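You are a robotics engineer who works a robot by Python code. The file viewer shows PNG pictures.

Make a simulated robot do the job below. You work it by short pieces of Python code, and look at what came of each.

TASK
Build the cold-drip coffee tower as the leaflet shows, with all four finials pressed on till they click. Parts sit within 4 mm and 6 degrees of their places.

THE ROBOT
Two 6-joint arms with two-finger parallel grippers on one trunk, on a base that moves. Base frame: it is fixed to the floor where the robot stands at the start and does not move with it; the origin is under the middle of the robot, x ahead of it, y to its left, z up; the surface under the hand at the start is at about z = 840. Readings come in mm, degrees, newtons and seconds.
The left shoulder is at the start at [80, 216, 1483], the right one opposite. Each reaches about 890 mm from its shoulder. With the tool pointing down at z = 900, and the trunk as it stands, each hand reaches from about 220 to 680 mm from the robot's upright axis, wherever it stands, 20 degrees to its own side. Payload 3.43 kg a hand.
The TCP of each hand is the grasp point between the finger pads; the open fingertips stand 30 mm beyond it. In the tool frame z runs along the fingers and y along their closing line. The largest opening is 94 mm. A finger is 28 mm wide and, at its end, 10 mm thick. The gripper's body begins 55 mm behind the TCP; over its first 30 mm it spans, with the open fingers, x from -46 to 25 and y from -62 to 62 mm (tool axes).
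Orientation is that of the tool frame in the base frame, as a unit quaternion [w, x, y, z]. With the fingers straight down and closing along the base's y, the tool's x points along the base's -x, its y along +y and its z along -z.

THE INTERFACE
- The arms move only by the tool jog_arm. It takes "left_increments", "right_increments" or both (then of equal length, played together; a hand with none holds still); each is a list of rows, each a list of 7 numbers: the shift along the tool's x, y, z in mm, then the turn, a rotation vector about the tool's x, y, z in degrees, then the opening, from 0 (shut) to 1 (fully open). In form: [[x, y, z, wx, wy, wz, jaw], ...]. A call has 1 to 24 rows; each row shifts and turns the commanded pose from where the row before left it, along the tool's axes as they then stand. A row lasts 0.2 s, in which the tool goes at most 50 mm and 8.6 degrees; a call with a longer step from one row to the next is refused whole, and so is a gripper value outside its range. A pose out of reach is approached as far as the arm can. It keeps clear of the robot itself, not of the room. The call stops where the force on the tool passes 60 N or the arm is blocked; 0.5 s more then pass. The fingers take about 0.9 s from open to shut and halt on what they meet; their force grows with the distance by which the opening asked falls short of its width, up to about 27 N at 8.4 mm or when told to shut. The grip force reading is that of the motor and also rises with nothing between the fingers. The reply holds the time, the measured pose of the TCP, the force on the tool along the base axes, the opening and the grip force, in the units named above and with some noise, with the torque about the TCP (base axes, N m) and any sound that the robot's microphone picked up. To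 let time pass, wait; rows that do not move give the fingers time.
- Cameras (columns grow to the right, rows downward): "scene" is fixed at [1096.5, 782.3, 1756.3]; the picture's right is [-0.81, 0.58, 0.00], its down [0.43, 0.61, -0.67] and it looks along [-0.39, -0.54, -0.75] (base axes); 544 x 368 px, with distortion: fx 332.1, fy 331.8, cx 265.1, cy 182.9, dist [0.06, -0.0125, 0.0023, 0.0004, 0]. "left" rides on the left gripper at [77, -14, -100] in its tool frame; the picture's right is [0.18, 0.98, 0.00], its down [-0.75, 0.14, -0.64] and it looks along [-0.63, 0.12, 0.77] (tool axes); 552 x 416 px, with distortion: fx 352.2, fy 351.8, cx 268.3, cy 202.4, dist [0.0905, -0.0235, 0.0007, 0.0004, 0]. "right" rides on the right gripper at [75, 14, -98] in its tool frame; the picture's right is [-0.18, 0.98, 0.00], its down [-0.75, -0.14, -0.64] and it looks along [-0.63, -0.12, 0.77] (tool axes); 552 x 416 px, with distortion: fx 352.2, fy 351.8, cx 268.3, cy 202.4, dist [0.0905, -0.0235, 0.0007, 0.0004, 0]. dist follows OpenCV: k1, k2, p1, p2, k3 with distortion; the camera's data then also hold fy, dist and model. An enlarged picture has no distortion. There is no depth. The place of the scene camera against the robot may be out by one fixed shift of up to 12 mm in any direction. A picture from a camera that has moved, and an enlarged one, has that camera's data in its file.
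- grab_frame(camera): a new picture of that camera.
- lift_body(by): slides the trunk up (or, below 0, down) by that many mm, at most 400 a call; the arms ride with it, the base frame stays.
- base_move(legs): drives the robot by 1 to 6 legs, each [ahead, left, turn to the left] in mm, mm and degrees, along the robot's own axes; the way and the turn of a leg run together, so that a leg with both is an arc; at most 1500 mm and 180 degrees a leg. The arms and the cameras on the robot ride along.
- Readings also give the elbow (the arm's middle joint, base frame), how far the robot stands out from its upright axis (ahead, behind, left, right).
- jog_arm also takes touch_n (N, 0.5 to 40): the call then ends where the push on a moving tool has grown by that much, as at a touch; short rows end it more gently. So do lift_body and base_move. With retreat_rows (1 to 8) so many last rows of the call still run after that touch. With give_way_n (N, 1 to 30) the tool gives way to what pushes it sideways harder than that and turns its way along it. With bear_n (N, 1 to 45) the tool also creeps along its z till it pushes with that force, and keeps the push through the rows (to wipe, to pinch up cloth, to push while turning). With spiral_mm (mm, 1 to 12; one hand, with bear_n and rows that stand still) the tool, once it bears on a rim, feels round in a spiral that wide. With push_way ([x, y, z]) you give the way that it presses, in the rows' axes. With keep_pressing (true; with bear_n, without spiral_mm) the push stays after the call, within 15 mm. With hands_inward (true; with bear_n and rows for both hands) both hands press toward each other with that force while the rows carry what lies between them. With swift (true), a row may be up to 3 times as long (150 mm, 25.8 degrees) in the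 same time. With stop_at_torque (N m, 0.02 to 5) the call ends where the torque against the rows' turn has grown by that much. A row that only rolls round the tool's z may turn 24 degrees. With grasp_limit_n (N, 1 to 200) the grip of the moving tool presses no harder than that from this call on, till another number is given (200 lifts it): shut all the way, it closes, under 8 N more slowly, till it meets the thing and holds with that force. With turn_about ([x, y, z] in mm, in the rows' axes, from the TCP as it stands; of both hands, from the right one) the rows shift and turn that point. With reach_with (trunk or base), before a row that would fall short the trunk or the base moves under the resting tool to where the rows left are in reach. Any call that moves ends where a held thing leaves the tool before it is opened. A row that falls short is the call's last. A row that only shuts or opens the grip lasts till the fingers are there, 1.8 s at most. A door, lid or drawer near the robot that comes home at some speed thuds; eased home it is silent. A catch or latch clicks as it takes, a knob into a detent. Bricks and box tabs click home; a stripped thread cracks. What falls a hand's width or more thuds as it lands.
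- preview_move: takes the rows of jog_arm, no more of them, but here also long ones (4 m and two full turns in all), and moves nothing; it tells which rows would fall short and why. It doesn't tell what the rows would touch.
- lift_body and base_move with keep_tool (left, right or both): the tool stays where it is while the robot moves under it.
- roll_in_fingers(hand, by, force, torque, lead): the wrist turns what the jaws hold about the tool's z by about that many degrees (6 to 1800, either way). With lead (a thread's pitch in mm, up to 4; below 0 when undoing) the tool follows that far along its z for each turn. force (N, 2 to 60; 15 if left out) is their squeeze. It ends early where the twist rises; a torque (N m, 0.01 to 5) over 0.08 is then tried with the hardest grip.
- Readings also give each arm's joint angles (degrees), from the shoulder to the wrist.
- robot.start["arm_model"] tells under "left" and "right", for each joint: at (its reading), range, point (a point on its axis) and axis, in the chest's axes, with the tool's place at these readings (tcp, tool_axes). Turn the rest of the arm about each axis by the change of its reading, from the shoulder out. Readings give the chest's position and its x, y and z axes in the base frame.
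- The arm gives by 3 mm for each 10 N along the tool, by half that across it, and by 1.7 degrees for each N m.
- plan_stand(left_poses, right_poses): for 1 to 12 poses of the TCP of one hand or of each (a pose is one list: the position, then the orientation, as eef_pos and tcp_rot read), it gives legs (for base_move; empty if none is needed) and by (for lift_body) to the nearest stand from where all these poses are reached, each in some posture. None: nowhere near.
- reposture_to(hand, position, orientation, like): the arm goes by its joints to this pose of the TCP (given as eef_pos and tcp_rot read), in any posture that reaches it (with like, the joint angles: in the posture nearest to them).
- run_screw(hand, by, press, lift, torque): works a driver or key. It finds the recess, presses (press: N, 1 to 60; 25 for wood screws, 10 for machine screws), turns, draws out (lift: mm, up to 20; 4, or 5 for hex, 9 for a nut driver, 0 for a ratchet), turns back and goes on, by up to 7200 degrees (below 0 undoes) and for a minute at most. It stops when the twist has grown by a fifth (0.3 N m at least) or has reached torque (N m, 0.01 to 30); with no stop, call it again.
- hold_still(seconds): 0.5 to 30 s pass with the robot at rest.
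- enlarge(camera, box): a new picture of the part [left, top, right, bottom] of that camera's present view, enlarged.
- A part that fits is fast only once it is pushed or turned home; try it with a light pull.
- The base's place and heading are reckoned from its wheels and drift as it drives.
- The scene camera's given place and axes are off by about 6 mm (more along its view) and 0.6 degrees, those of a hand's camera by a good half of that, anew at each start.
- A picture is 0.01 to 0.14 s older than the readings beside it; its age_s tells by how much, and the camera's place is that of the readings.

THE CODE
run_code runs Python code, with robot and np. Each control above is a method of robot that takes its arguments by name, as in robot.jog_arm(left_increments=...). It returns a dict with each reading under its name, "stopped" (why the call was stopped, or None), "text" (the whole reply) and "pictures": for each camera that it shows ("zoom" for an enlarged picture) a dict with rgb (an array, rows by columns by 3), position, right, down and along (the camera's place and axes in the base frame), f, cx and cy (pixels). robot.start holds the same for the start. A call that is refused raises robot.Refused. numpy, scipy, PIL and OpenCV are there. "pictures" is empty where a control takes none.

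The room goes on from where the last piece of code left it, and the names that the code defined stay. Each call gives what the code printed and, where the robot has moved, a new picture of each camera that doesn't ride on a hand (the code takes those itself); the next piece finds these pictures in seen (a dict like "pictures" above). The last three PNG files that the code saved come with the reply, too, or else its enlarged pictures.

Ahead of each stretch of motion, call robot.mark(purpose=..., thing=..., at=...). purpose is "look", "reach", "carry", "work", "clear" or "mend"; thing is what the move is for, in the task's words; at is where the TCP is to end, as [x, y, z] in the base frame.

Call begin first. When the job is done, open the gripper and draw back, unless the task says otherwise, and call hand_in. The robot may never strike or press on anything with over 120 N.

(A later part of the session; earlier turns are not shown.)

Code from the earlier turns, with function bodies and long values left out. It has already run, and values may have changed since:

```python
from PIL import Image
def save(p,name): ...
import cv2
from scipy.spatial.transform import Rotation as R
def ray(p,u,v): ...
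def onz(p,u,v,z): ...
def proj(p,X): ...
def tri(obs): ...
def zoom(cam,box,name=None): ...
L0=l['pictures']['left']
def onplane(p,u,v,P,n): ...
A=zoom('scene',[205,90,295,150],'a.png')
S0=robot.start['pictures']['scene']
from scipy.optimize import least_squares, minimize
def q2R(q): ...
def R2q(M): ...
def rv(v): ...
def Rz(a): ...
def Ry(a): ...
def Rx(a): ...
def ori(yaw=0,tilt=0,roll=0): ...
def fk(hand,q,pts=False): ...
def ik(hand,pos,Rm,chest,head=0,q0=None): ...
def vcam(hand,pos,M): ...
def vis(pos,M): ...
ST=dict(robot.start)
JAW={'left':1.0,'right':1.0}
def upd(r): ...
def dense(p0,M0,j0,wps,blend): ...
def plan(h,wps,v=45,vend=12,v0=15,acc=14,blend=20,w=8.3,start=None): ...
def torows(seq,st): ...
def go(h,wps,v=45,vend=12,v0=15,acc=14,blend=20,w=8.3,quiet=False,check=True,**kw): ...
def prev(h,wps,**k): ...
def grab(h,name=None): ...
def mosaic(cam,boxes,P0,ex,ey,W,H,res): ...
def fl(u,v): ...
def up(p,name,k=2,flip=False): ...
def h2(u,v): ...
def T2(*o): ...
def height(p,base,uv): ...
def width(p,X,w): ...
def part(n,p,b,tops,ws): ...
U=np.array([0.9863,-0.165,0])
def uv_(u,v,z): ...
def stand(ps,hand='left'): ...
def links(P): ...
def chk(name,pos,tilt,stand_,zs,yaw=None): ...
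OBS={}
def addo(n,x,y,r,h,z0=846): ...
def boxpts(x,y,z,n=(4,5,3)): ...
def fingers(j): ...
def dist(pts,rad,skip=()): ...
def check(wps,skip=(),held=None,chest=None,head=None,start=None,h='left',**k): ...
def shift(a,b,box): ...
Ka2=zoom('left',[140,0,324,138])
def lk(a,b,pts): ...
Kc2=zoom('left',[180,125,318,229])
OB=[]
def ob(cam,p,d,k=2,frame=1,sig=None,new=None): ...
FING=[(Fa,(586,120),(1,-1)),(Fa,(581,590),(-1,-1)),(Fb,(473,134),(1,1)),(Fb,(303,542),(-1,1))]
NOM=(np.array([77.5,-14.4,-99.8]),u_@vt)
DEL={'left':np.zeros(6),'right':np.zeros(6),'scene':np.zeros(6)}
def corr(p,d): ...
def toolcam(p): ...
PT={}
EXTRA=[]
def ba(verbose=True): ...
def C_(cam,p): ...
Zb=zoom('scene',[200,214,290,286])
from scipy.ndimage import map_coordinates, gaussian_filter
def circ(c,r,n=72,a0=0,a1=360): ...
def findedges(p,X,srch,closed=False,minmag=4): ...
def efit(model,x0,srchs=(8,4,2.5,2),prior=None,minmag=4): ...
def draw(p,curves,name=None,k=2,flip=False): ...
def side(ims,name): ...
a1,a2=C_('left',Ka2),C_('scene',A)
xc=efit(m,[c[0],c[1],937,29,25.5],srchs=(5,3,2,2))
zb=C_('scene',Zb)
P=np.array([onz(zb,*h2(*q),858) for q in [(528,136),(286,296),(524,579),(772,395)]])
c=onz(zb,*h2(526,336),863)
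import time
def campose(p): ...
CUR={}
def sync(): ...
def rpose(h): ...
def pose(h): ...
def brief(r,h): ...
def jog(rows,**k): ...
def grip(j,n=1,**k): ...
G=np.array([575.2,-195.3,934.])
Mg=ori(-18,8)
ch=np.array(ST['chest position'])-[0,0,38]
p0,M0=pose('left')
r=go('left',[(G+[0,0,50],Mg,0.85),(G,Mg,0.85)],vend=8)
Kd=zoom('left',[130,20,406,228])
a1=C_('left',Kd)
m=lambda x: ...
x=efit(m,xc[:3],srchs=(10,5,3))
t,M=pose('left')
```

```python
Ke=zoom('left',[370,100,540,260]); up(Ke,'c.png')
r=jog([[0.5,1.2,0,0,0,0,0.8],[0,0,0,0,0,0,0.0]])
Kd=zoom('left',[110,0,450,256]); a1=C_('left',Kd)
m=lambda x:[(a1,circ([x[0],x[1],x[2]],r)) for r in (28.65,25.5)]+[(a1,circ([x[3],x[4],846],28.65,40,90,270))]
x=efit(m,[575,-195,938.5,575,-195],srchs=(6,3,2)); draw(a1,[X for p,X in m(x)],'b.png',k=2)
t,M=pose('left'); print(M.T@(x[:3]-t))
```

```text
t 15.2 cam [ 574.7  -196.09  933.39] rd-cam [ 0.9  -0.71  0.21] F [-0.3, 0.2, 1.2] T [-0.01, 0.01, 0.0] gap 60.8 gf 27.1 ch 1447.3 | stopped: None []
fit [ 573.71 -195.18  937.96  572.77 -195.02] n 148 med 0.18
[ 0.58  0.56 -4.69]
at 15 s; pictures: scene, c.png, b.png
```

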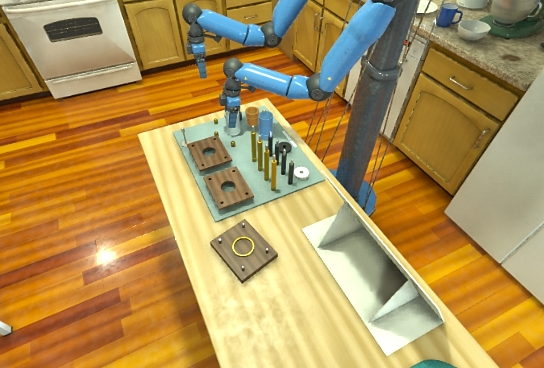

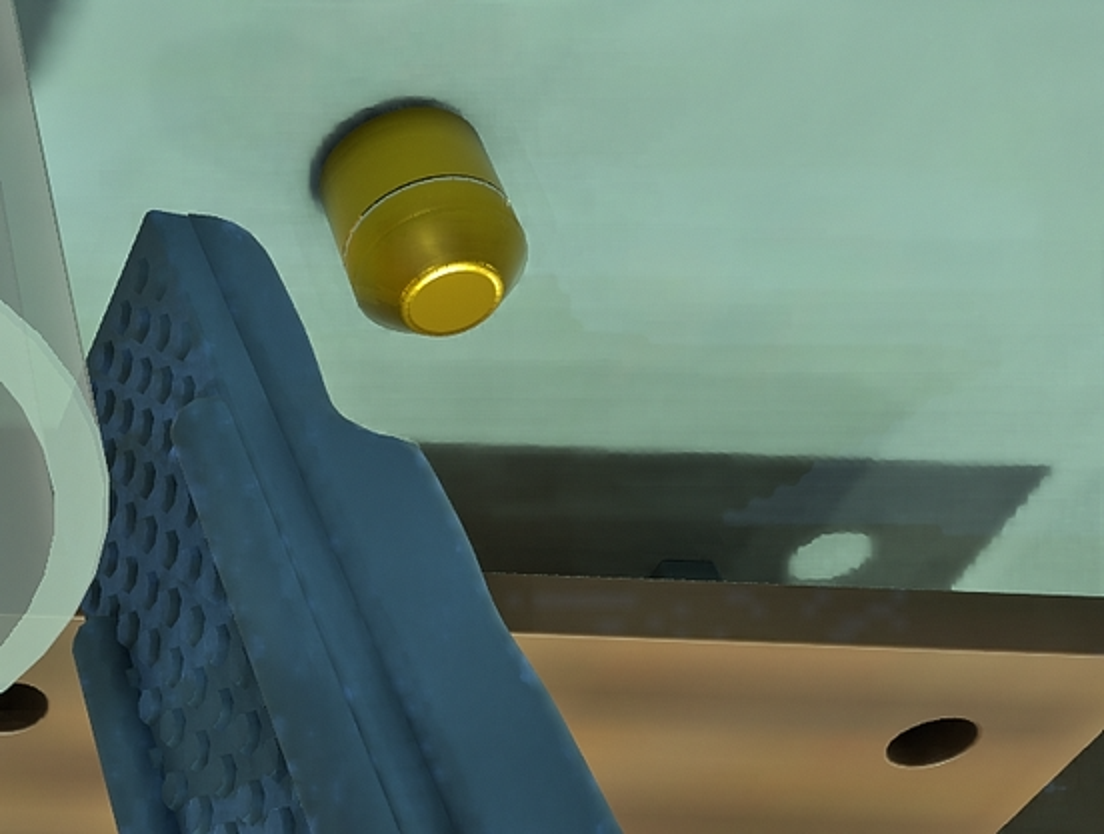

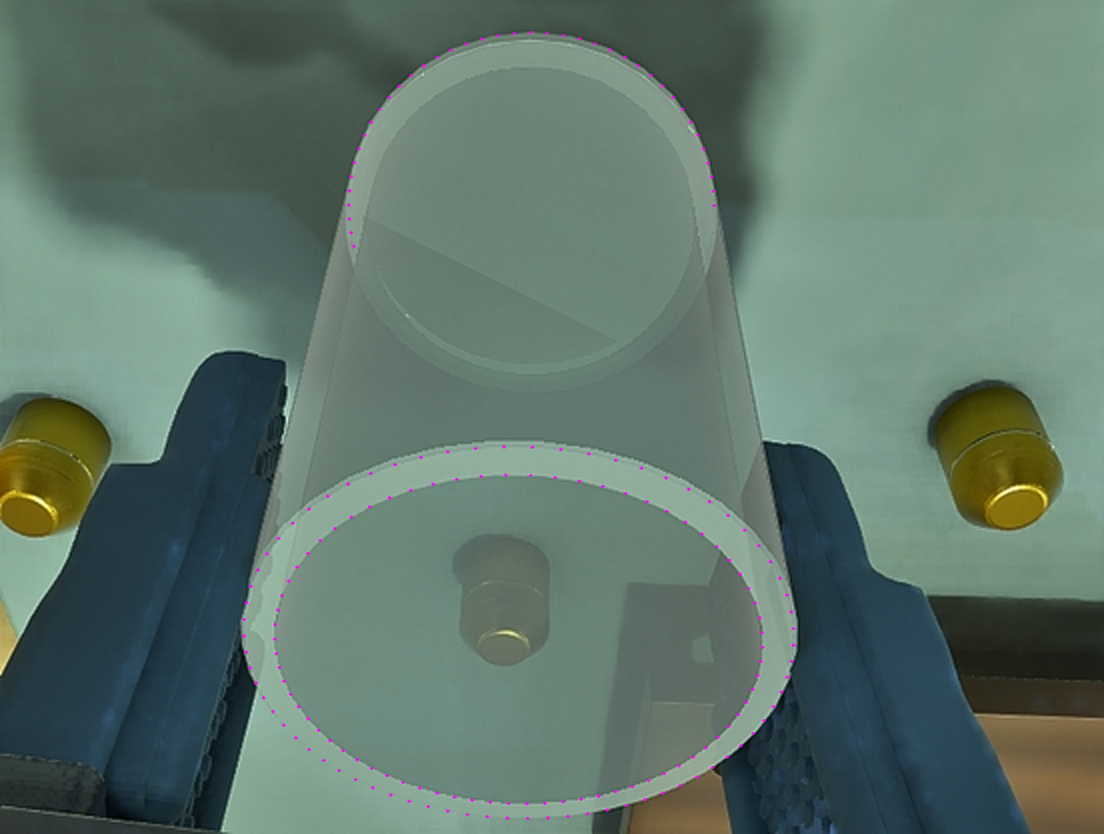

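```python
print(PT['f0'],PT['f1'],PT['f2'],PT['s1h2'])
print(onz(C_('left',Ke),*h2(452,298),PT['f0'][2]), onz(C_('left',Ke),*h2(932,742),PT['s1h2'][2]))
for n,q in dict(f0=(1016,507),f1=(504,647),f2=(28,512)).items(): print(n,onz(C_('left',Kd),*h2(*q),PT[n][2]))
print(Ke['position'],Kd['position'],np.round(Ke['along'],4).tolist(),np.round(Kd['along'],4).tolist(),np.round(Ke['right'],4).tolist(),np.round(Kd['right'],4).tolist())
print(r['text'])
```

```text
[ 624.2  -117.26  866.44] [ 650.18 -208.75  866.43] [ 607.08 -287.53  866.45] [699.79 -46.29 875.53]
[ 623.84 -116.99  866.44] [698.96 -46.05 875.53]
f0 [ 622.19 -117.66  866.44]
f1 [ 647.79 -209.06  866.43]
f2 [ 604.39 -287.09  866.45]
[ 485.7 -182.6 1021.4] [ 484.  -181.9 1021.4] [0.7321, -0.1094, -0.6723] [0.7325, -0.1111, -0.6715] [0.1263, 0.9918, -0.0239] [0.1288, 0.9914, -0.0236]
time: 15.2
left_eef_pos: [575.6, -196.8, 933.6]
left_tcp_rot: [0.068, 0.155, 0.985, -0.009]
left_contact_force: [-0.3, 0.2, 1.2]
left_torque: [-0.01, 0.01, 0.0]
left_finger_gap: 60.8
left_finger_force: 27.1
left_joint angles: [-31.5, 18.1, 0.0, 82.4, -4.4, -94.0, 32.6]
left_elbow: [346.3, 59.5, 1113.8]
right_eef_pos: [557.2, -455.0, 1031.5]
right_tcp_rot: [0.0, 0.17, 0.985, 0.0]
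right_contact_force: [-0.2, -0.2, -0.6]
right_torque: [0.02, -0.01, 0.0]
right_finger_gap: 94.1
right_finger_force: 0.1
right_joint angles: [7.1, 26.4, 0.0, 88.1, 0.0, -114.6, -7.1]
right_elbow: [284.9, -320.5, 1137.5]
left joints allow a turn about the tool's z of: [200.0, -140.0]
trunk travel left (down, up): [-776.0, 64.0]
robot x, y, heading: [105.5, -2.3, -19.6]
stands out: [621.0, 413.0, 344.0, 347.0]
chest position: [107.7, -0.7, 1447.3]
chest axes: [[0.9426, -0.334, -0.0001], [0.334, 0.9426, 0.0], [0.0001, -0.0001, 1.0]]
at 15 s; pictures: none, as the robot has not moved
```

```python
EST={'t':np.array([576.0,-195.6,933.1]),'M':pose('left')[1],'var':0.2}
def meanR(*Ms): return R.from_matrix(np.array(Ms)).mean().as_matrix()
def fuse(pred=None,q=0.0):
    tc,Mc_=sync(); tr,Mr=rpose('left'); z=(tc+tr)/2; Mz=meanR(Mc_,Mr)
    if pred is None: EST.update(t=z,M=Mz,var=0.35); return
    v=EST['var']+q; K=v/(v+0.35)
    EST.update(t=pred[0]+K*(z-pred[0]),var=(1-K)*v,M=pred[1]@R.from_rotvec(max(K,.3)*R.from_matrix(pred[1].T@Mz).as_rotvec()).as_matrix(),inn=z-pred[0])
def pose(h): return (EST['t'].copy(),EST['M'].copy()) if h=='left' else rpose(h)
def brief(r,h='left'):
    known=set(k for k in robot.start)|{'left joints allow a turn about the tool\'s z of'}
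    extra=[l for l in r['text'].split('\n') if l.split(':')[0] not in known]
    print('t',r.get('time'),'est',EST['t'],'inn',EST.get('inn'),'F',r.get(h+'_contact_force'),'T',r.get(h+'_torque'),'gap',r.get(h+'_finger_gap'),'gf',r.get(h+'_finger_force'),'ch',r['chest position'][2],'| stop:',r['stopped'],extra)
def jog(rows,quiet=False,**k):
    t,M=pose('left'); L=0
    for w in rows: t=t+M@np.array(w[:3]); M=M@rv(w[3:6]); L+=np.linalg.norm(w[:3])
    r=upd(robot.jog_arm(left_increments=[[float(x) for x in w] for w in rows],**k)); JAW['left']=rows[-1][6]; EST['inn']=None
    if r['stopped'] or 'bear_n' in k or 'give_way_n' in k: fuse()
    else:
        fuse((t,M),min(0.5,0.005+(0.006*L)**2))
        if np.linalg.norm(EST['inn'])>3: inn=EST['inn']; fuse(); EST['inn']=inn
    if not quiet: brief(r)
    return r
def go(h,wps,v=45,vend=12,v0=15,acc=14,blend=20,w=8.3,**kw):
    seq,st=plan(h,wps,v,vend,v0,acc,blend,w); rows=torows(seq,st)
    k=int(np.ceil(len(rows)/24)); m=int(np.ceil(len(rows)/k))
    for i in range(0,len(rows),m):
        r=jog(rows[i:i+m],**kw)
        if r['stopped']: break
    return r
def lift(by):
    r=upd(robot.lift_body(by=by)); EST['inn']=None; fuse(); brief(r); return r
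def shiftrows(d,step=3,j=None):
    d=np.array(d,float); n=max(1,int(np.ceil(np.linalg.norm(d)/step))); M=EST['M']
    return [list(M.T@d/n)+[0,0,0,JAW['left'] if j is None else j]]*n
t,M=pose('left'); G=t
W=[(G+[0,0,58],M),([715,-85,1005],ori(-5,8)),([815,160,1010],ori(8,8)),([851.5,312,985],ori(12,8))]
check(W,skip=('carafe',),held=(np.array([[0,0,-88.],[28,0,-88],[-28,0,-88],[0,28,-88],[0,-28,-88]])@M,0))
robot.mark(purpose='carry',thing='carafe',at=[851.5,312,947])
r=go('left',W,vend=8); time.sleep(1)
p=grab('left','a.png')
```

```text
rows 17 ikerr 0.0 {'arm': (72, 'needle', 0), 'body': (15, 'needle', 0), 'cam': (45, 'needle', 0), 'fing': (54, 'needle', 0), 'held': (17, 'base', 16)} J4 55.0 91.0 J6min -104.0 qend [ 32.5   40.52   0.    54.67   0.12 -87.19  -0.9 ]
t 19.3 est [850.79 312.54 983.9 ] inn [-1.07  0.82 -1.64] F [-0.7, 0.0, -0.4] T [-0.04, 0.02, 0.01] gap 60.8 gf 26.9 ch 1447.4 | stop: None []
at 19 s; pictures: scene, a.png
```

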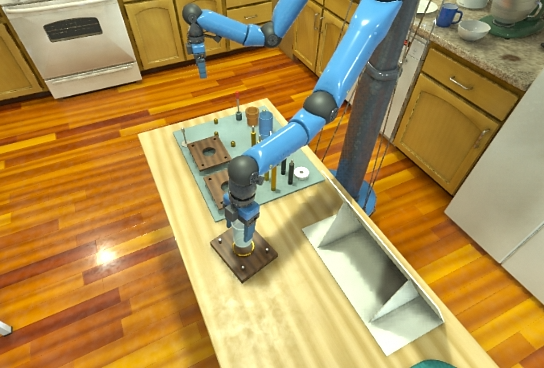

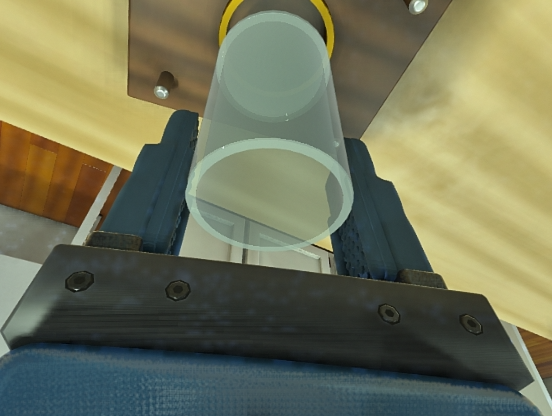

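```python
def estcam(p):
    q=dict(p); t,M=pose('left'); q['position']=t+M@NOM[0]; q['right'],q['down'],q['along']=(M@NOM[1].T).T; return q
def LZ(box): return C_('left',estcam(zoom('left',box)))
def SZ(box): return C_('scene',zoom('scene',box))
def boxat(cam,X,w):
    if cam=='left': p=C_('left',estcam(L0)); W,H=552,416
    else: p=C_('scene',S0); W,H=544,368
    u,v=proj(p,X)[0]; h=w*H/W; u=np.clip(u-w/2,0,W-w); v=np.clip(v-h/2,0,H-h)
    return [float(u),float(v),float(u+w),float(v+h)]
def LA(X,w=120): return LZ(boxat('left',X,w))
def SA(X,w=90): return SZ(boxat('scene',X,w))
a1=LZ([140,0,440,160]); a2=SZ([200,214,290,286])
up(a1,'a.png'); up(a2,'b.png')
```

```text
at 19 s; pictures: a.png, b.png
```

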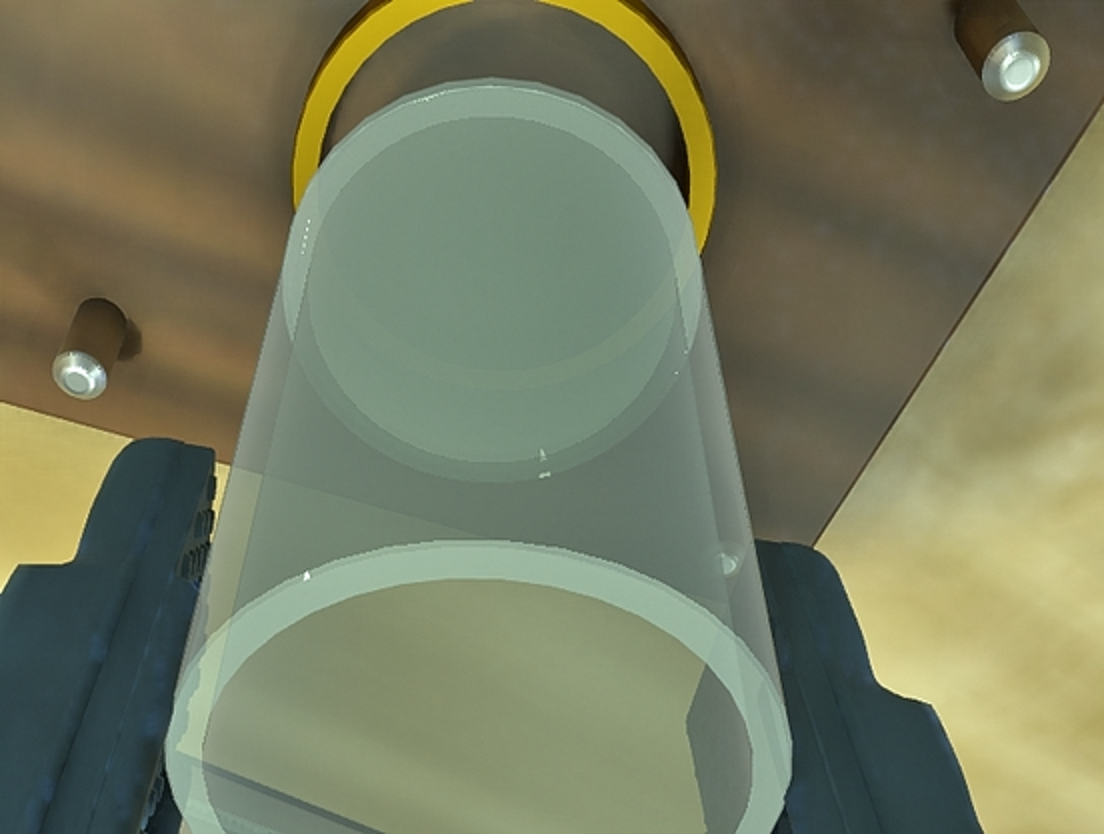

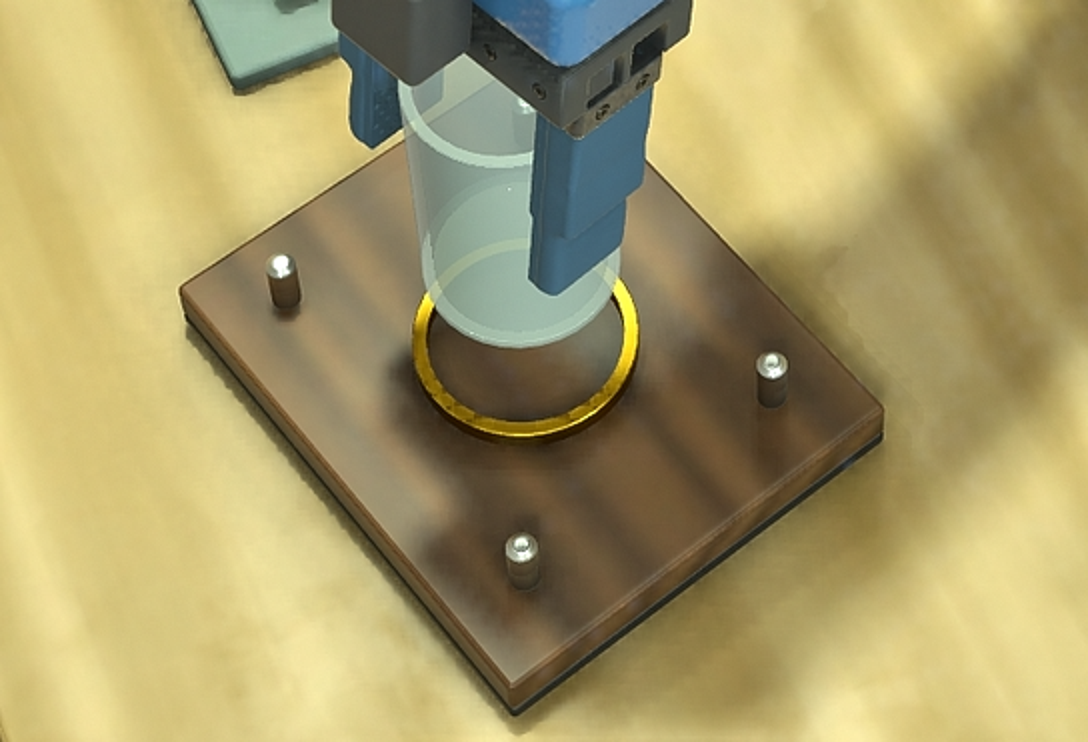

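```python
import inspect
def LZ(box):
    p=estcam(zoom('left',box)); q=C_('left',p); q['raw']=p; return q
def SZ(box):
    p=zoom('scene',box); q=C_('scene',p); q['raw']=p; return q
a1=LZ([140,0,440,160]); a2=SZ([200,214,290,286])
ob('left',a1['raw'],dict(pFR=(80,381),pFL=(1020,70)))
ob('scene',a2['raw'],dict(pFR=(281,260.5),pFL=(521,542.5),pNL=(772,360.5)))
ob('left',Ke,dict(f0=(452,298),s1h2=(932,742)),sig=1.2)
ob('left',Kd,dict(f0=(1016,507),f1=(504,647),f2=(28,512)))
def ba(verbose=True):
    names=sorted({o[3] for o in OB if sum(x[3]==o[3] for x in OB)>1})
    for n in names:
        if n not in PT: PT[n]=tri([(o[2],o[4],o[5]) for o in OB if o[3]==n])[0]
    groups={}
    for o in OB:
        if o[3] in names: groups.setdefault(id(o[2]),[]).append(o)
    key=lambda p:tuple(np.round(p['position'],1))
    poses=sorted({key(g[0][2]) for g in groups.values() if g[0][0]!='scene'})
    npz=len(poses)
    def f(x,split=False):
        d=dict(left=x[:6],right=x[6:12],scene=x[12:18]); fr=x[18:21]; pe=x[23:23+6*npz].reshape(-1,6); P=dict(zip(names,x[23+6*npz:].reshape(-1,3)))
        out=[];lab=[]
        for g in groups.values():
            dd=d[g[0][0]]
            if g[0][0]!='scene': dd=dd+pe[poses.index(key(g[0][2]))]
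            X=np.array([P[o[3]] for o in g])
            if g[0][1]==0: X=X@Rz(fr[2]).T+[fr[0],fr[1],0]
            e_=(proj(corr(g[0][2],dd),X)-np.array([o[4:6] for o in g]))/np.array([[o[6]] for o in g]); out.append(e_.ravel()); lab+=[(o[0],o[3],np.round(k,1)) for o,k in zip(g,e_)]
        for p,uv,s in FING:
            e_=(proj(corr(toolcam(p),d['left']),[s[0]*x[21],s[1]*(40.05+x[22]),30])[0]-h2(*uv))/np.array([2,4.]); out.append(e_); lab.append(('fing',s,np.round(e_,1)))
        out+=[x[:3]/2.5,x[3:6]/.3,x[6:9]/2.5,x[9:12]/.3,x[12:15]/[7,7,12],x[15:18]/.5,fr/[4,4,.3],[(x[21]-13.5)/1,(x[22]+.5)/1.5],(pe/[.7,.7,.7,.1,.1,.1]).ravel()]
        for fn in EXTRA: out.append(fn(P))
        if split: return lab,pe
        return np.concatenate(out)
    x0=np.r_[DEL['left'],DEL['right'],DEL['scene'],0,0,0,13.5,.5,np.zeros(6*npz),np.concatenate([PT[n] for n in names])]
    s=least_squares(f,x0,loss='soft_l1',f_scale=1.5,max_nfev=30); x=s.x
    DEL.update(left=x[:6],right=x[6:12],scene=x[12:18]); PT.update(zip(names,x[23+6*npz:].reshape(-1,3)))
    sd=np.sqrt(np.diag(np.linalg.inv(s.jac.T@s.jac)))
    print('left',x[:6],'sd',sd[:6],'\nscene',x[12:18],'sd',sd[12:18],'\nframe',x[18:23],'rms',np.sqrt(np.mean(s.fun**2)))
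    lab,pe=f(x,True); print([l for l in lab if np.abs(l[2]).max()>2]); print('pose errs max',np.abs(pe).max(0))
    if verbose: print({n:PT[n].round(1).tolist() for n in names if n[0]!='s'},PT['s1c0'])
EXTRA.append(lambda P:np.array([P['pFR'][2]-P['pFL'][2]])/0.2)
ba()
a1=C_('left',a1['raw']); a2=C_('scene',a2['raw'])
m=lambda x:[(a1,circ(x[:3],r,50,95,290)) for r in x[3:5]]+[(a2,circ(x[:3],r,50,-50,150)) for r in x[3:5]]
c=onz(C_('scene',Zb),*h2(526,336),863)
xr=efit(m,[c[0],c[1],863,33.4,29.4],srchs=(6,3,2,1.5))
t,M=pose('left')
m2=lambda x:[(a1,circ(x[:3],x[3],40,110,280)),(a2,circ(x[:3],x[3],40,-30,140))]
xb=efit(m2,[t[0]-1,t[1],t[2]-87.5,28.65],srchs=(6,3,2,1.5))
xt=efit(lambda x:[(a1,circ(x[:3],r)) for r in (28.65,25.5)],[t[0],t[1],t[2]+4.6],srchs=(6,3,2))
side([draw(a1,[m(xr)[0][1],m(xr)[1][1],m2(xb)[0][1]],k=1),draw(a2,[m(xr)[2][1],m(xr)[3][1],m2(xb)[1][1]],k=1)],'a.png'); print(xr[:3]-xb[:3], xt-xb[:3])
```

```text
left [ 0.23 -2.16  1.42 -0.13 -0.03  0.14] sd [0.45 0.53 1.85 0.16 0.17 0.12] 
scene [-0.33  1.38 -8.7  -0.26 -0.26 -0.12] sd [4.33 4.04 7.44 0.15 0.18 0.18] 
frame [-1.56  2.59  0.06 12.81 -1.82] rms 11.014548343519323
[('left', 'f1', array([-1.6,  2.1])), ('left', 'pFR', array([-0.1, -6.2])), ('left', 'pFL', array([-0.3, 64.8])), ('scene', 'pFR', array([-8. , 18.2])), ('scene', 'pFL', array([137.5, -63. ]))]
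pose errs max [2.56 1.23 5.84 0.06 0.4  0.22]
{'b0': [628.4, 165.8, 1015.4], 'b3': [602.3, 4.1, 1015.4], 'd0': [559.5, 176.7, 966.0], 'd1': [551.1, 123.2, 966.0], 'd2': [542.5, 69.3, 966.0], 'd3': [534.1, 15.7, 966.0], 'f0': [624.2, -117.4, 866.2], 'f1': [650.1, -208.7, 866.2], 'f2': [607.1, -287.2, 866.1], 'fd': [776.0, -237.7, 847.7], 'ft': [776.0, -237.8, 929.0], 'mat0': [787.6, -342.6, 842.0], 'pFL': [819.6, 380.0, 867.9], 'pFR': [905.9, 257.2, 868.3]} [ 785.46 -201.82  875.2 ]
fit [849.87 311.27 862.69  33.83  29.46] n 132 med 0.26
fit [847.46 312.08 900.71  28.11] n 62 med 0.38
fit [850.45 313.17 987.47] n 60 med 0.21
[  2.41  -0.81 -38.01] [ 3.    1.09 86.76]
at 19 s; pictures: a.png
```

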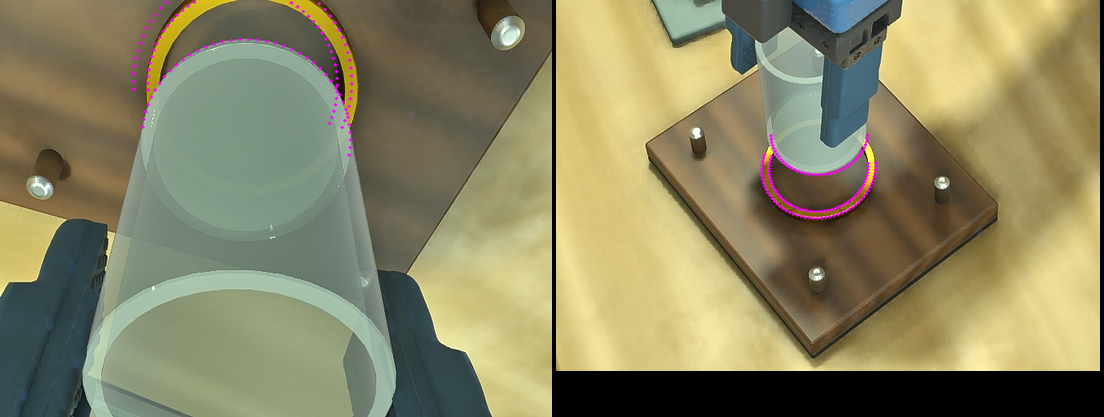

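```python
OB[:]=[o for o in OB if not(o[0]=='left' and o[3]=='pFL')]
ob('left',a1['raw'],dict(pNL=(1020,70))); ob('left',a1['raw'],dict(pFL=(727,563)),sig=1.5)
for n in ('pFL','pFR'): PT.pop(n)
EXTRA[-1]=lambda P:np.array([P[n][2]-P['pFR'][2] for n in ('pFL','pNL','pNR') if n in P])/0.2
ba()
a1=C_('left',a1['raw']); a2=C_('scene',a2['raw'])
c,_=tri([(a2,)+h2(526,336),(a1,)+h2(505,180)]); print(c)
xr=efit(m,[*c,33.4,29.4],srchs=(6,3,2,1.5))
xb=efit(m2,[t[0]-1,t[1],t[2]-87.5,28.65],srchs=(8,4,2,1.5))
xt=efit(lambda x:[(a1,circ(x[:3],r)) for r in (28.65,25.5)],[t[0],t[1],t[2]+4.6],srchs=(6,3,2))
side([draw(a1,[m(xr)[0][1],m(xr)[1][1],m2(xb)[0][1]],k=1),draw(a2,[m(xr)[2][1],m(xr)[3][1],m2(xb)[1][1]],k=1)],'a.png'); print(xr[:3]-xb[:3], xt-xb[:3])
```

```text
Traceback (most recent call last):
  File "code32", line 2, in <module>
    ob('left',a1['raw'],dict(pNL=(1020,70))); ob('left',a1['raw'],dict(pFL=(727,563)),sig=1.5)
              ~~^^^^^^^
KeyError: 'raw'
at 19 s; pictures: none, as the robot has not moved
```

```python
def C_(cam,p):
    p=p.get('raw',p); q=corr(p,DEL[cam]); q['raw']=p; return q
a1=LZ([140,0,440,160]); a2=SZ([200,214,290,286])
ob('left',a1['raw'],dict(pNL=(1020,70))); ob('left',a1['raw'],dict(pFL=(727,563)),sig=1.5)
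for n in ('pFL','pFR'): PT.pop(n)
EXTRA[-1]=lambda P:np.array([P[n][2]-P['pFR'][2] for n in ('pFL','pNL','pNR') if n in P])/0.2
ba()
a1=C_('left',a1); a2=C_('scene',a2)
c,_=tri([(a2,)+h2(526,336),(a1,)+h2(505,180)]); print(c)
xr=efit(m,[*c,33.4,29.4],srchs=(6,3,2,1.5))
xb=efit(m2,[t[0]-1,t[1],t[2]-87.5,28.65],srchs=(8,4,2,1.5))
xt=efit(lambda x:[(a1,circ(x[:3],r)) for r in (28.65,25.5)],[t[0],t[1],t[2]+4.6],srchs=(6,3,2))
side([draw(a1,[m(xr)[0][1],m(xr)[1][1],m2(xb)[0][1]],k=1),draw(a2,[m(xr)[2][1],m(xr)[3][1],m2(xb)[1][1]],k=1)],'a.png'); print(xr[:3]-xb[:3], xt-xb[:3])
```

```text
left [ 0.19 -1.62 -1.08 -0.03  0.01  0.05] sd [0.42 0.53 1.85 0.15 0.14 0.09] 
scene [  1.78   5.53 -18.06  -0.18  -0.28  -0.1 ] sd [3.24 3.34 5.67 0.15 0.16 0.13] 
frame [-1.17  1.37  0.06 13.02 -1.16] rms 0.4529637776752536
[]
pose errs max [0.35 0.48 0.71 0.04 0.04 0.05]
{'b0': [628.2, 169.2, 1015.6], 'b3': [602.0, 6.0, 1015.6], 'd0': [558.6, 180.2, 965.6], 'd1': [550.2, 126.2, 965.6], 'd2': [541.6, 71.8, 965.6], 'd3': [533.2, 17.6, 965.6], 'f0': [623.7, -116.6, 865.4], 'f1': [649.8, -208.7, 865.4], 'f2': [606.5, -288.0, 865.4], 'fd': [776.7, -237.9, 846.6], 'ft': [776.7, -237.9, 928.6], 'mat0': [788.3, -343.5, 841.1], 'pFL': [891.7, 378.0, 873.3], 'pFR': [901.1, 258.4, 873.4], 'pNL': [800.2, 371.0, 873.3]} [ 786.28 -201.68  874.3 ]
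[849.48 313.9  856.11]
fit [851.02 314.85 859.77  33.77  29.75] n 170 med 0.22
fit [848.67 312.52 896.52  29.  ] n 77 med 0.11
fit [848.91 312.63 989.41] n 61 med 0.2
[  2.35   2.33 -36.74] [ 0.25  0.1  92.9 ]
at 19 s; pictures: a.png
```

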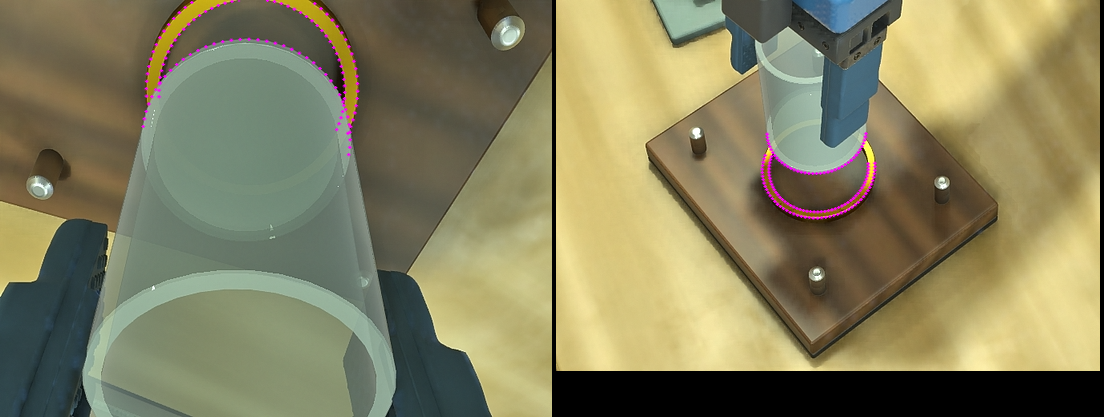

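```python
def mv(d,fr=(0.15,0.3,0.3,0.18,0.07),lat_first=True,j=None,**k):
    d=np.array(d,float); M=EST['M']; fr=np.array(fr)/sum(fr); rows=[]
    fl_=np.diff(np.r_[0,np.minimum(1,np.cumsum(fr)*1.35)]) if lat_first else fr
    for a,b in zip(fl_,fr): rows.append(list(M.T@np.array([d[0]*a,d[1]*a,d[2]*b]))+[0,0,0,JAW['left'] if j is None else j])
    return jog(rows,**k)
r=mv([2.35,2.33,-32]); time.sleep(0.5)
a1=LZ([170,0,390,160]); a2=SZ([200,214,290,286])
xr2=efit(m,xr,srchs=(3,2,1.5),prior=[1,1,1,.05,.05])
xb2=efit(m2,xb+[2.35,2.33,-32,0],srchs=(3,2,1.5),prior=[1,1,1,.05])
side([draw(a1,[m(xr2)[0][1],m(xr2)[1][1],m2(xb2)[0][1]],k=1),a2['rgb']],'a.png'); print(xr2[:3]-xb2[:3])
```

```text
t 20.5 est [852.83 315.54 952.14] inn [-0.69  1.5   0.53] F [1.1, 1.1, -0.8] T [0.01, 0.03, 0.0] gap 60.8 gf 27.2 ch 1447.4 | stop: None []
fit [850.84 315.08 859.54  33.72  29.84] n 190 med 0.26
fit [850.73 315.53 864.86  29.  ] n 82 med 0.27
[ 0.11 -0.45 -5.32]
at 21 s; pictures: scene, a.png
```

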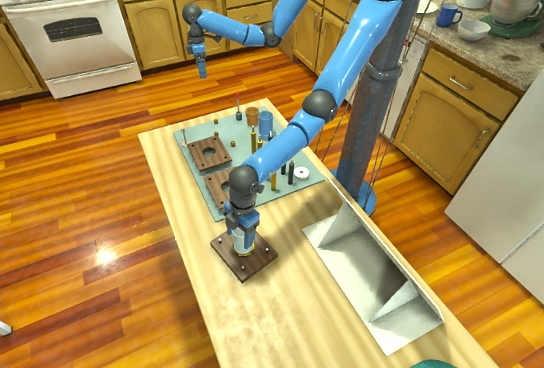

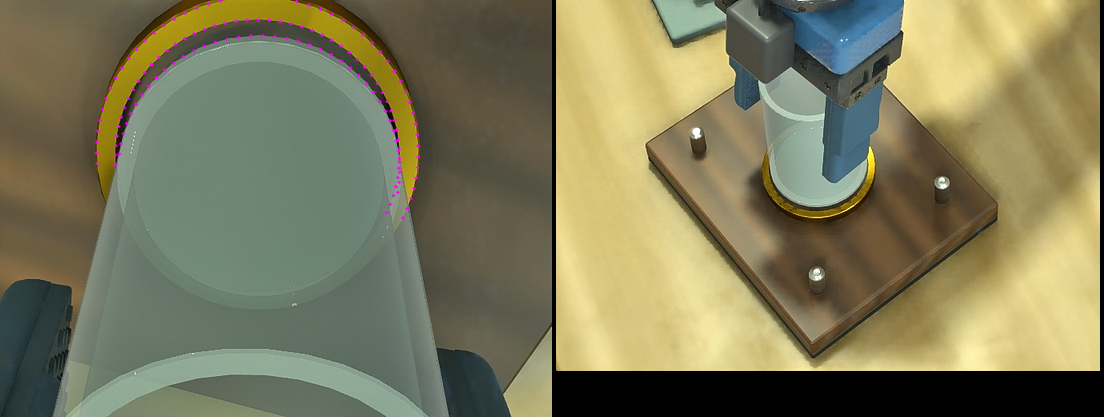

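```python
def down(d,lat=(0,0),step=2.0,n=4,**k):
    M=EST['M']; N=int(np.ceil(d/step)); rows=[]
    for i in range(N):
        l=np.array(lat)/2 if i<2 else (0,0)
        rows.append(list(M.T@np.array([l[0],l[1],-d/N]))+[0,0,0,JAW['left']])
    z0=EST['t'][2]; r=jog(rows,touch_n=n,**k); print('sank',round(z0-EST['t'][2],1)); return r
r=down(15,(0.1,-0.4))
a1=LZ([170,0,390,160]); a2=SZ([200,214,290,286]); side([a1['rgb'],a2['rgb']],'a.png')
```

```text
t 22.6 est [852.05 315.16 942.83] inn None F [-0.3, 0.8, -0.1] T [0.01, 0.01, 0.0] gap 60.8 gf 26.6 ch 1447.3 | stop: stopped in row 8 (left hand): the force on the tool changed by as much as was asked; the commanded pose now lies on the row's line, as far along as the tool got ["stopped in row 8 (left hand): the force on the tool changed by as much as was asked; the commanded pose now lies on the row's line, as far along as the tool got"]
sank 9.3
at 23 s; pictures: scene, a.png
```

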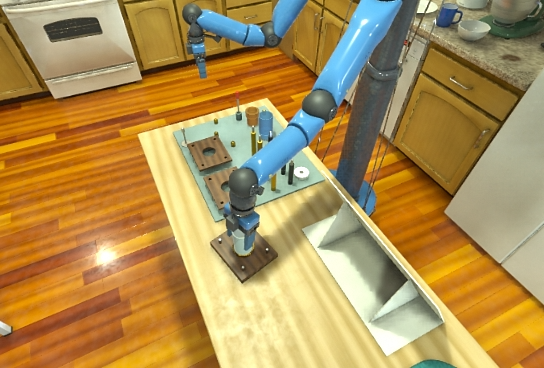

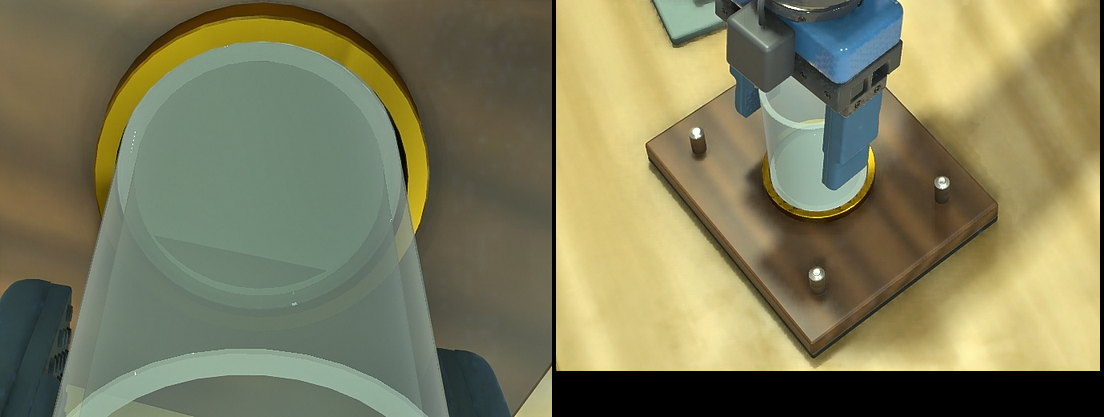

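```python
TC=np.array([850.9,314.9]); ZB=855.5
PIN={n:PT['p'+n].copy() for n in ('FL','FR','NL')}; PIN['NR']=PIN['FR']+PIN['NL']-PIN['FL']; print(PIN,np.mean(list(PIN.values()),0))
d=(PT['b0']-PT['b3'])/3; BR=[PT['b0']-d*i for i in range(4)]
for i in range(4): OBS[f'b{i}'][:2]=BR[i][:2]; OBS[f'd{i}'][:2]=PT[f'd{i}'][:2]
OBS['carafe']=np.array([*TC,29,855,950.]); OBS['base']=np.array([*TC,105,840,875.])
STAND=(107.5,-0.8,-19.55); zs=(1400,1415,1430,1447,1465)
for n,p_,t_ in [('b0',(628,169,980),8),('b0',(628,169,1020),8),('b0',(628,169,980),10),('b0',(628,169,1020),10),('b2',(611,60,1000),8),('FL',(892,378,991),8),('FL',(892,378,991),10),('FL',(892,378,1040),8),('FR',(901,258,991),8),('NL',(800,371,991),8),('NR',(810,251,1040),8)]:
    chk(n,p_,t_,STAND,zs)
```

```text
{'FL': array([891.75, 377.98, 873.33]), 'FR': array([901.05, 258.45, 873.36]), 'NL': array([800.22, 371.04, 873.33]), 'NR': array([809.52, 251.5 , 873.36])} [850.63 314.74 873.34]
b0         yaw   -1 d  373 t 8| J4 120 J6 -115 el 1041 c195 | J4 118 J6 -112 el 1055 c195 | J4 116 J6 -110 el 1069 c195 | J4 114 J6 -106 el 1085 c195 | J4 111 J6 -103 el 1103 c195 |
b0         yaw   -1 d  373 t 8| --   22                     | --   14                     | --    6                     | J4 119 J6 -114 el 1087 c202 | J4 117 J6 -110 el 1104 c202 |
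b0         yaw   -1 d  373 t10| J4 121 J6 -113 el 1040 c195 | J4 119 J6 -110 el 1054 c195 | J4 117 J6 -108 el 1068 c195 | J4 115 J6 -104 el 1084 c195 | J4 113 J6 -101 el 1102 c195 |
b0         yaw   -1 d  373 t10| --   16                     | --    8                     | J4 122 J6 -115 el 1070 c201 | J4 120 J6 -112 el 1086 c201 | J4 118 J6 -108 el 1103 c201 |
b2         yaw  -18 d  374 t 8| --   11                     | --    3                     | J4 118 J6 -113 el 1070 c289 | J4 116 J6 -110 el 1086 c290 | J4 114 J6 -107 el 1103 c291 |
FL         yaw   18 d  668 t 8| J4  34 J6  -82 el 1194 c124 | J4  29 J6  -78 el 1208 c136 | J4  21 J6  -73 el 1228 c152 | --    3                     | --    8                     |
FL         yaw   18 d  668 t10| J4  39 J6  -83 el 1183 c115 | J4  35 J6  -79 el 1195 c124 | J4  30 J6  -75 el 1210 c135 | J4  21 J6  -69 el 1233 c155 | --    4                     |
FL         yaw   18 d  668 t 8| J4  44 J6  -91 el 1207 c134 | J4  41 J6  -89 el 1217 c142 | J4  38 J6  -86 el 1228 c151 | J4  34 J6  -83 el 1241 c162 | J4  28 J6  -78 el 1258 c177 |
FR         yaw    7 d  651 t 8| J4  45 J6  -88 el 1172 c163 | J4  42 J6  -85 el 1183 c169 | J4  39 J6  -82 el 1194 c175 | J4  34 J6  -78 el 1210 c184 | J4  26 J6  -72 el 1231 c197 |
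NL         yaw   20 d  579 t 8| J4  74 J6 -101 el 1123 c 69 | J4  72 J6  -99 el 1132 c 73 | J4  70 J6  -96 el 1140 c 78 | J4  68 J6  -94 el 1151 c 83 | J4  65 J6  -91 el 1162 c 90 |
NR         yaw    8 d  560 t 8| J4  84 J6 -111 el 1122 c147 | J4  83 J6 -109 el 1134 c149 | J4  82 J6 -106 el 1145 c152 | J4  80 J6 -104 el 1159 c156 | J4  78 J6 -101 el 1173 c161 |
at 23 s; pictures: none, as the robot has not moved
```

```python
t,M=pose('left')
robot.mark(purpose='clear',thing='carafe',at=(t+[0,0,60]).tolist())
r=grip(0.85)
TB=10; G=np.array([*BR[0][:2],980.]); Mg=ori(-9,TB)
W=[(t+[0,0,62],M,0.85),(G+U*70+[0,0,22],Mg,0.45),(G+U*25+[0,0,2],Mg,0.45),(G,Mg,0.45)]
check(W,skip=('b0',))
robot.mark(purpose='reach',thing='brass post',at=G.tolist())
r=go('left',W,vend=8); time.sleep(0.3)
a1=LZ([130,0,430,226]); up(a1,'a.png'); a2=SZ([200,214,290,286]); save(a2,'b.png')
```

```text
t 23.4 est [852.08 315.23 942.71] inn [ 0.04  0.13 -0.23] F [0.4, 0.4, -0.9] T [-0.01, -0.01, -0.02] gap 79.3 gf 0.0 ch 1447.4 | stop: None ['left_mean force: [0.09, 0.12, 0.51]', 'right_mean force: [-0.2, -0.09, -0.03]']
rows 11 ikerr 0.0 {'arm': (60, 'b1', 9), 'body': (13, 'b1', 9), 'cam': (46, 'b1', 8), 'fing': (7, 'b1', 10)} J4 48.0 115.0 J6min -106.0 qend [  19.42   -0.57    0.    114.86    1.57 -104.41   -8.3 ]
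t 25.8 est [629.94 167.82 982.09] inn [ 1.7  -1.37  2.09] F [0.2, -0.2, 0.0] T [-0.02, 0.0, 0.03] gap 42.6 gf 0.0 ch 1447.4 | stop: None []
at 26 s; pictures: scene, a.png, b.png
```

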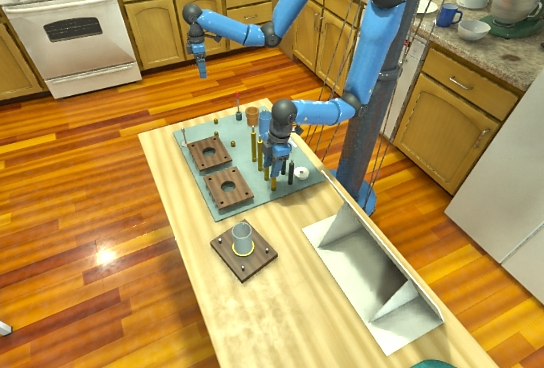

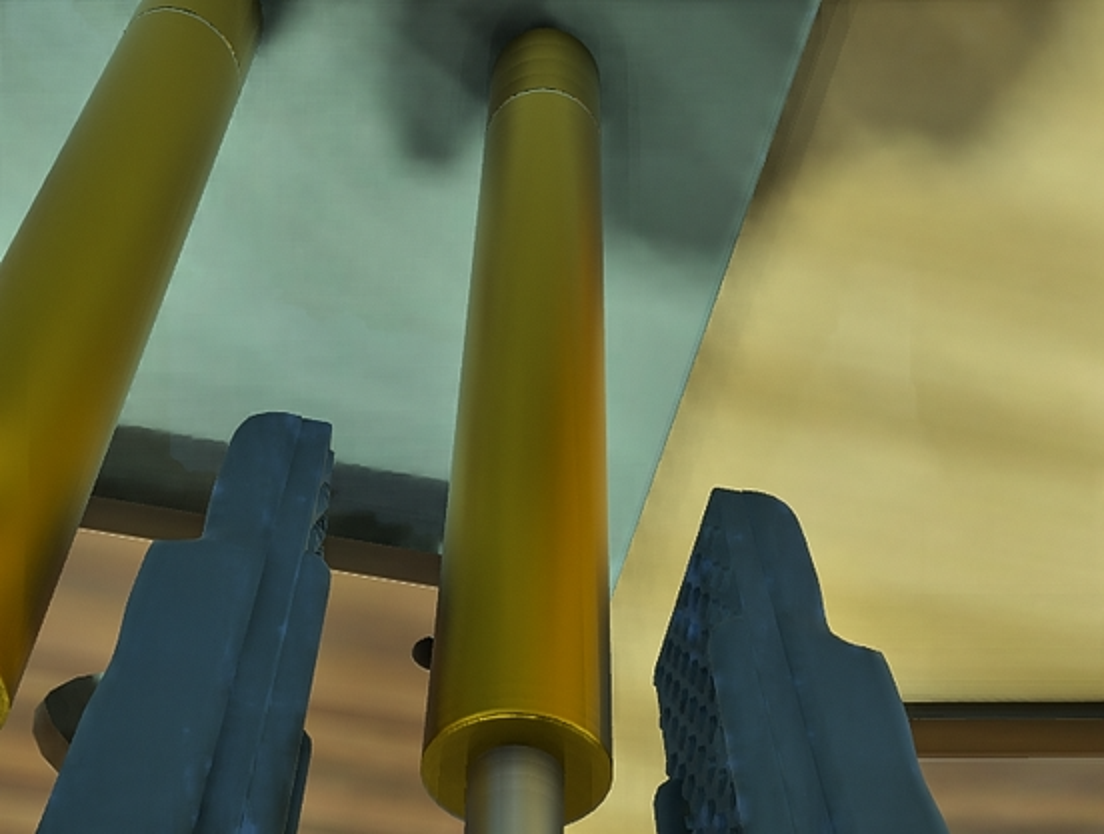

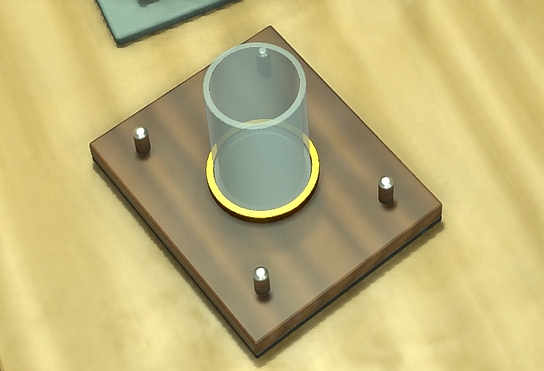

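```python
def sil(p,A_,B_,r,n=25,s0=0.,s1=1.):
    A_=np.array(A_,float);B_=np.array(B_,float); ax=(B_-A_)/np.linalg.norm(B_-A_); w=p['position']-A_; w=w-ax*(w@ax); D_=np.linalg.norm(w); w/=D_; k=np.cross(ax,w); c=r/D_; s=np.sqrt(1-c*c)
    T=np.linspace(s0,s1,n)[:,None]
    return [(p,A_+(B_-A_)*T+r*(c*w+sg*s*k)) for sg in (1,-1)]
def az(p,X): d=p['position']-np.array(X)[:3]; return np.degrees(np.arctan2(d[1],d[0]))
def arc(p,c,r,half=80,n=30,far=False):
    a=az(p,c)+(180 if far else 0); return (p,circ(c,r,n,a-half,a+half))
a2=SA([*BR[0][:2],915])
def mpost(x,L=143):
    b=np.array([x[0],x[1],x[2]]); tp=b+[0,0,x[4]]
    return sil(a1,b,tp,x[3],30,0.02,0.95)+[arc(a1,tp,x[3],130),arc(a1,b,x[3]),arc(a2,b,x[3])]+sil(a2,b,tp,x[3],20,0.02,0.55)
x=efit(mpost,[*BR[0][:2],844,8.7,143],srchs=(10,6,3,2),prior=[5,5,3,1,3])
side([draw(a1,[X for p,X in mpost(x) if p is a1],k=1),draw(a2,[X for p,X in mpost(x) if p is a2],k=1)],'a.png')
t,M=pose('left'); print(M.T@(np.array([x[0],x[1],t[2]-15])-t))
```

```text
fit [628.59 169.07 842.5    8.89 147.24] n 186 med 0.27
[ 4.11  1.09 14.5 ]
at 26 s; pictures: a.png
```

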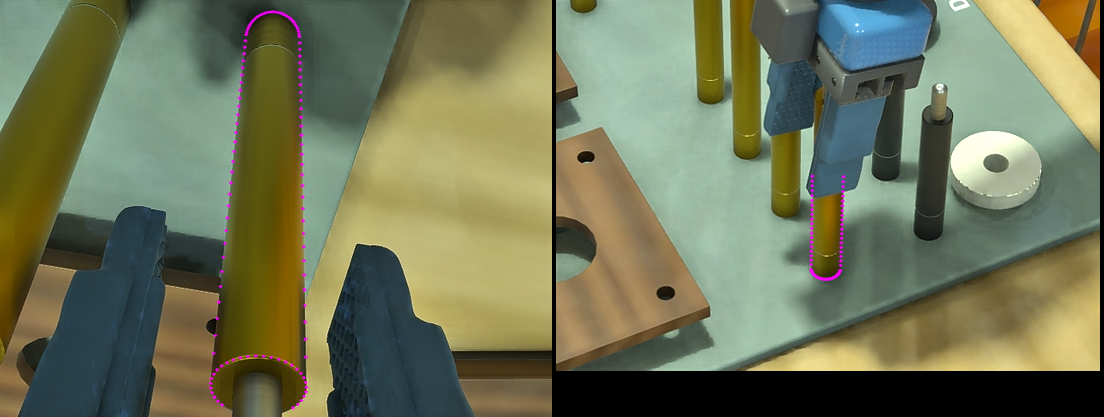

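```python
r=jog([[1.5,0.55,0.5,0,0,0,0.38],[1.5,0.55,0.5,0,0,0,0.3],[0,0,0,0,0,0,0.0]])
a1=LZ([130,0,430,226]); a2=SA([*BR[0][:2],915])
x=efit(mpost,x,srchs=(6,3,2),prior=[5,5,3,1,3]); t,M=pose('left')
HB=M.T@(x[:3]-t); HA=M.T@np.array([0,0,1.]); print(HB)
save(a1,'a.png')
def hover(X,yaw,tilt,HB): 
    Mh=ori(yaw,tilt); return np.array(X)-Mh@HB,Mh
OBS.pop('b0')
H,Mh=hover(PIN['FL']+[-14,-5,34],18,TB,HB)
W=[(t+[0,0,30],M),(t+U*45+[0,0,48],M),([765,335,1045],ori(14,TB)),([800,375,1046],Mh),(H,Mh)]
HELD=(np.array([HB+HA*s for s in np.linspace(9,160,12)]),9)
check(W,held=HELD)
```

```text
t 26.8 est [626.93 169.23 980.04] inn [-0.85 -0.2  -1.08] F [0.5, 0.8, 0.9] T [0.1, -0.03, -0.01] gap 17.3 gf 27.2 ch 1447.4 | stop: None []
fit [628.33 169.18 842.09   8.83 147.58] n 173 med 0.32
[ 22.42   0.7  136.12]
rows 12 ikerr 0.0 {'arm': (56, 'leaflet', 8), 'body': (29, 'b1', 0), 'cam': (72, 'leaflet', 7), 'fing': (28, 'b1', 1), 'held': (22, 'carafe', 9)} J4 50.0 117.0 J6min -112.0 qend [ 37.06  48.76   0.    49.78  -0.1  -88.54   0.53]
at 27 s; pictures: scene, a.png
```

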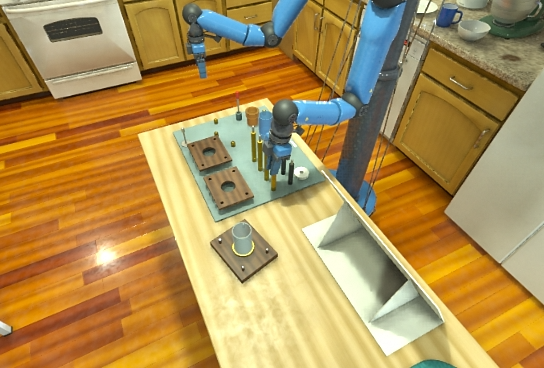

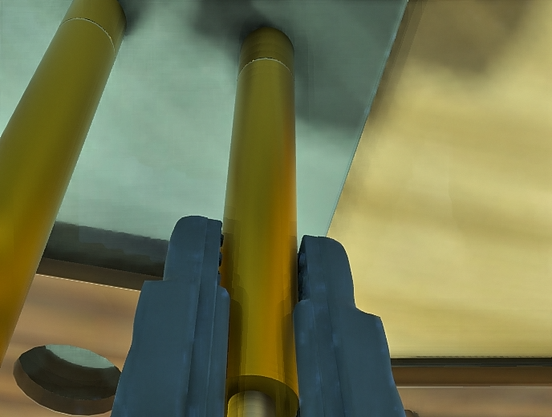

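```python
H,Mh=hover(PIN['FL']+[-9,13,33],18,TB,HB)
W=[(t+[0,0,30],M),(t+U*45+[0,0,48],M),([765,335,1045],ori(14,TB)),([805,382,1045],Mh),(H,Mh)]
check(W,held=HELD)
robot.mark(purpose='carry',thing='brass post',at=(hover([*PIN['FL'][:2],ZB],18,TB,HB)[0]).tolist())
r=go('left',W,vend=8); r=lift(-17); time.sleep(0.5)
a1=LA(PIN['FL']+[0,7,0],130); a2=SA(PIN['FL']+[0,0,30]); up(a1,'a.png'); up(a2,'b.png')
```

```text
rows 12 ikerr 0.0 {'arm': (54, 'leaflet', 8), 'body': (29, 'b1', 0), 'cam': (72, 'leaflet', 6), 'fing': (28, 'b1', 1), 'held': (29, 'base', 5)} J4 44.0 117.0 J6min -112.0 qend [ 38.5   51.64   0.    43.99   0.15 -85.64  -0.9 ]
t 29.6 est [ 882.63  391.16 1044.38] inn [1.73 2.02 0.16] F [0.2, 0.1, -0.8] T [-0.01, 0.0, 0.0] gap 17.1 gf 26.7 ch 1447.4 | stop: None []
t 30.6 est [ 882.99  390.93 1027.7 ] inn None F [0.7, -0.1, -0.8] T [0.02, -0.01, 0.01] gap 17.1 gf 26.7 ch 1431.0 | stop: None []
at 31 s; pictures: scene, a.png, b.png
```

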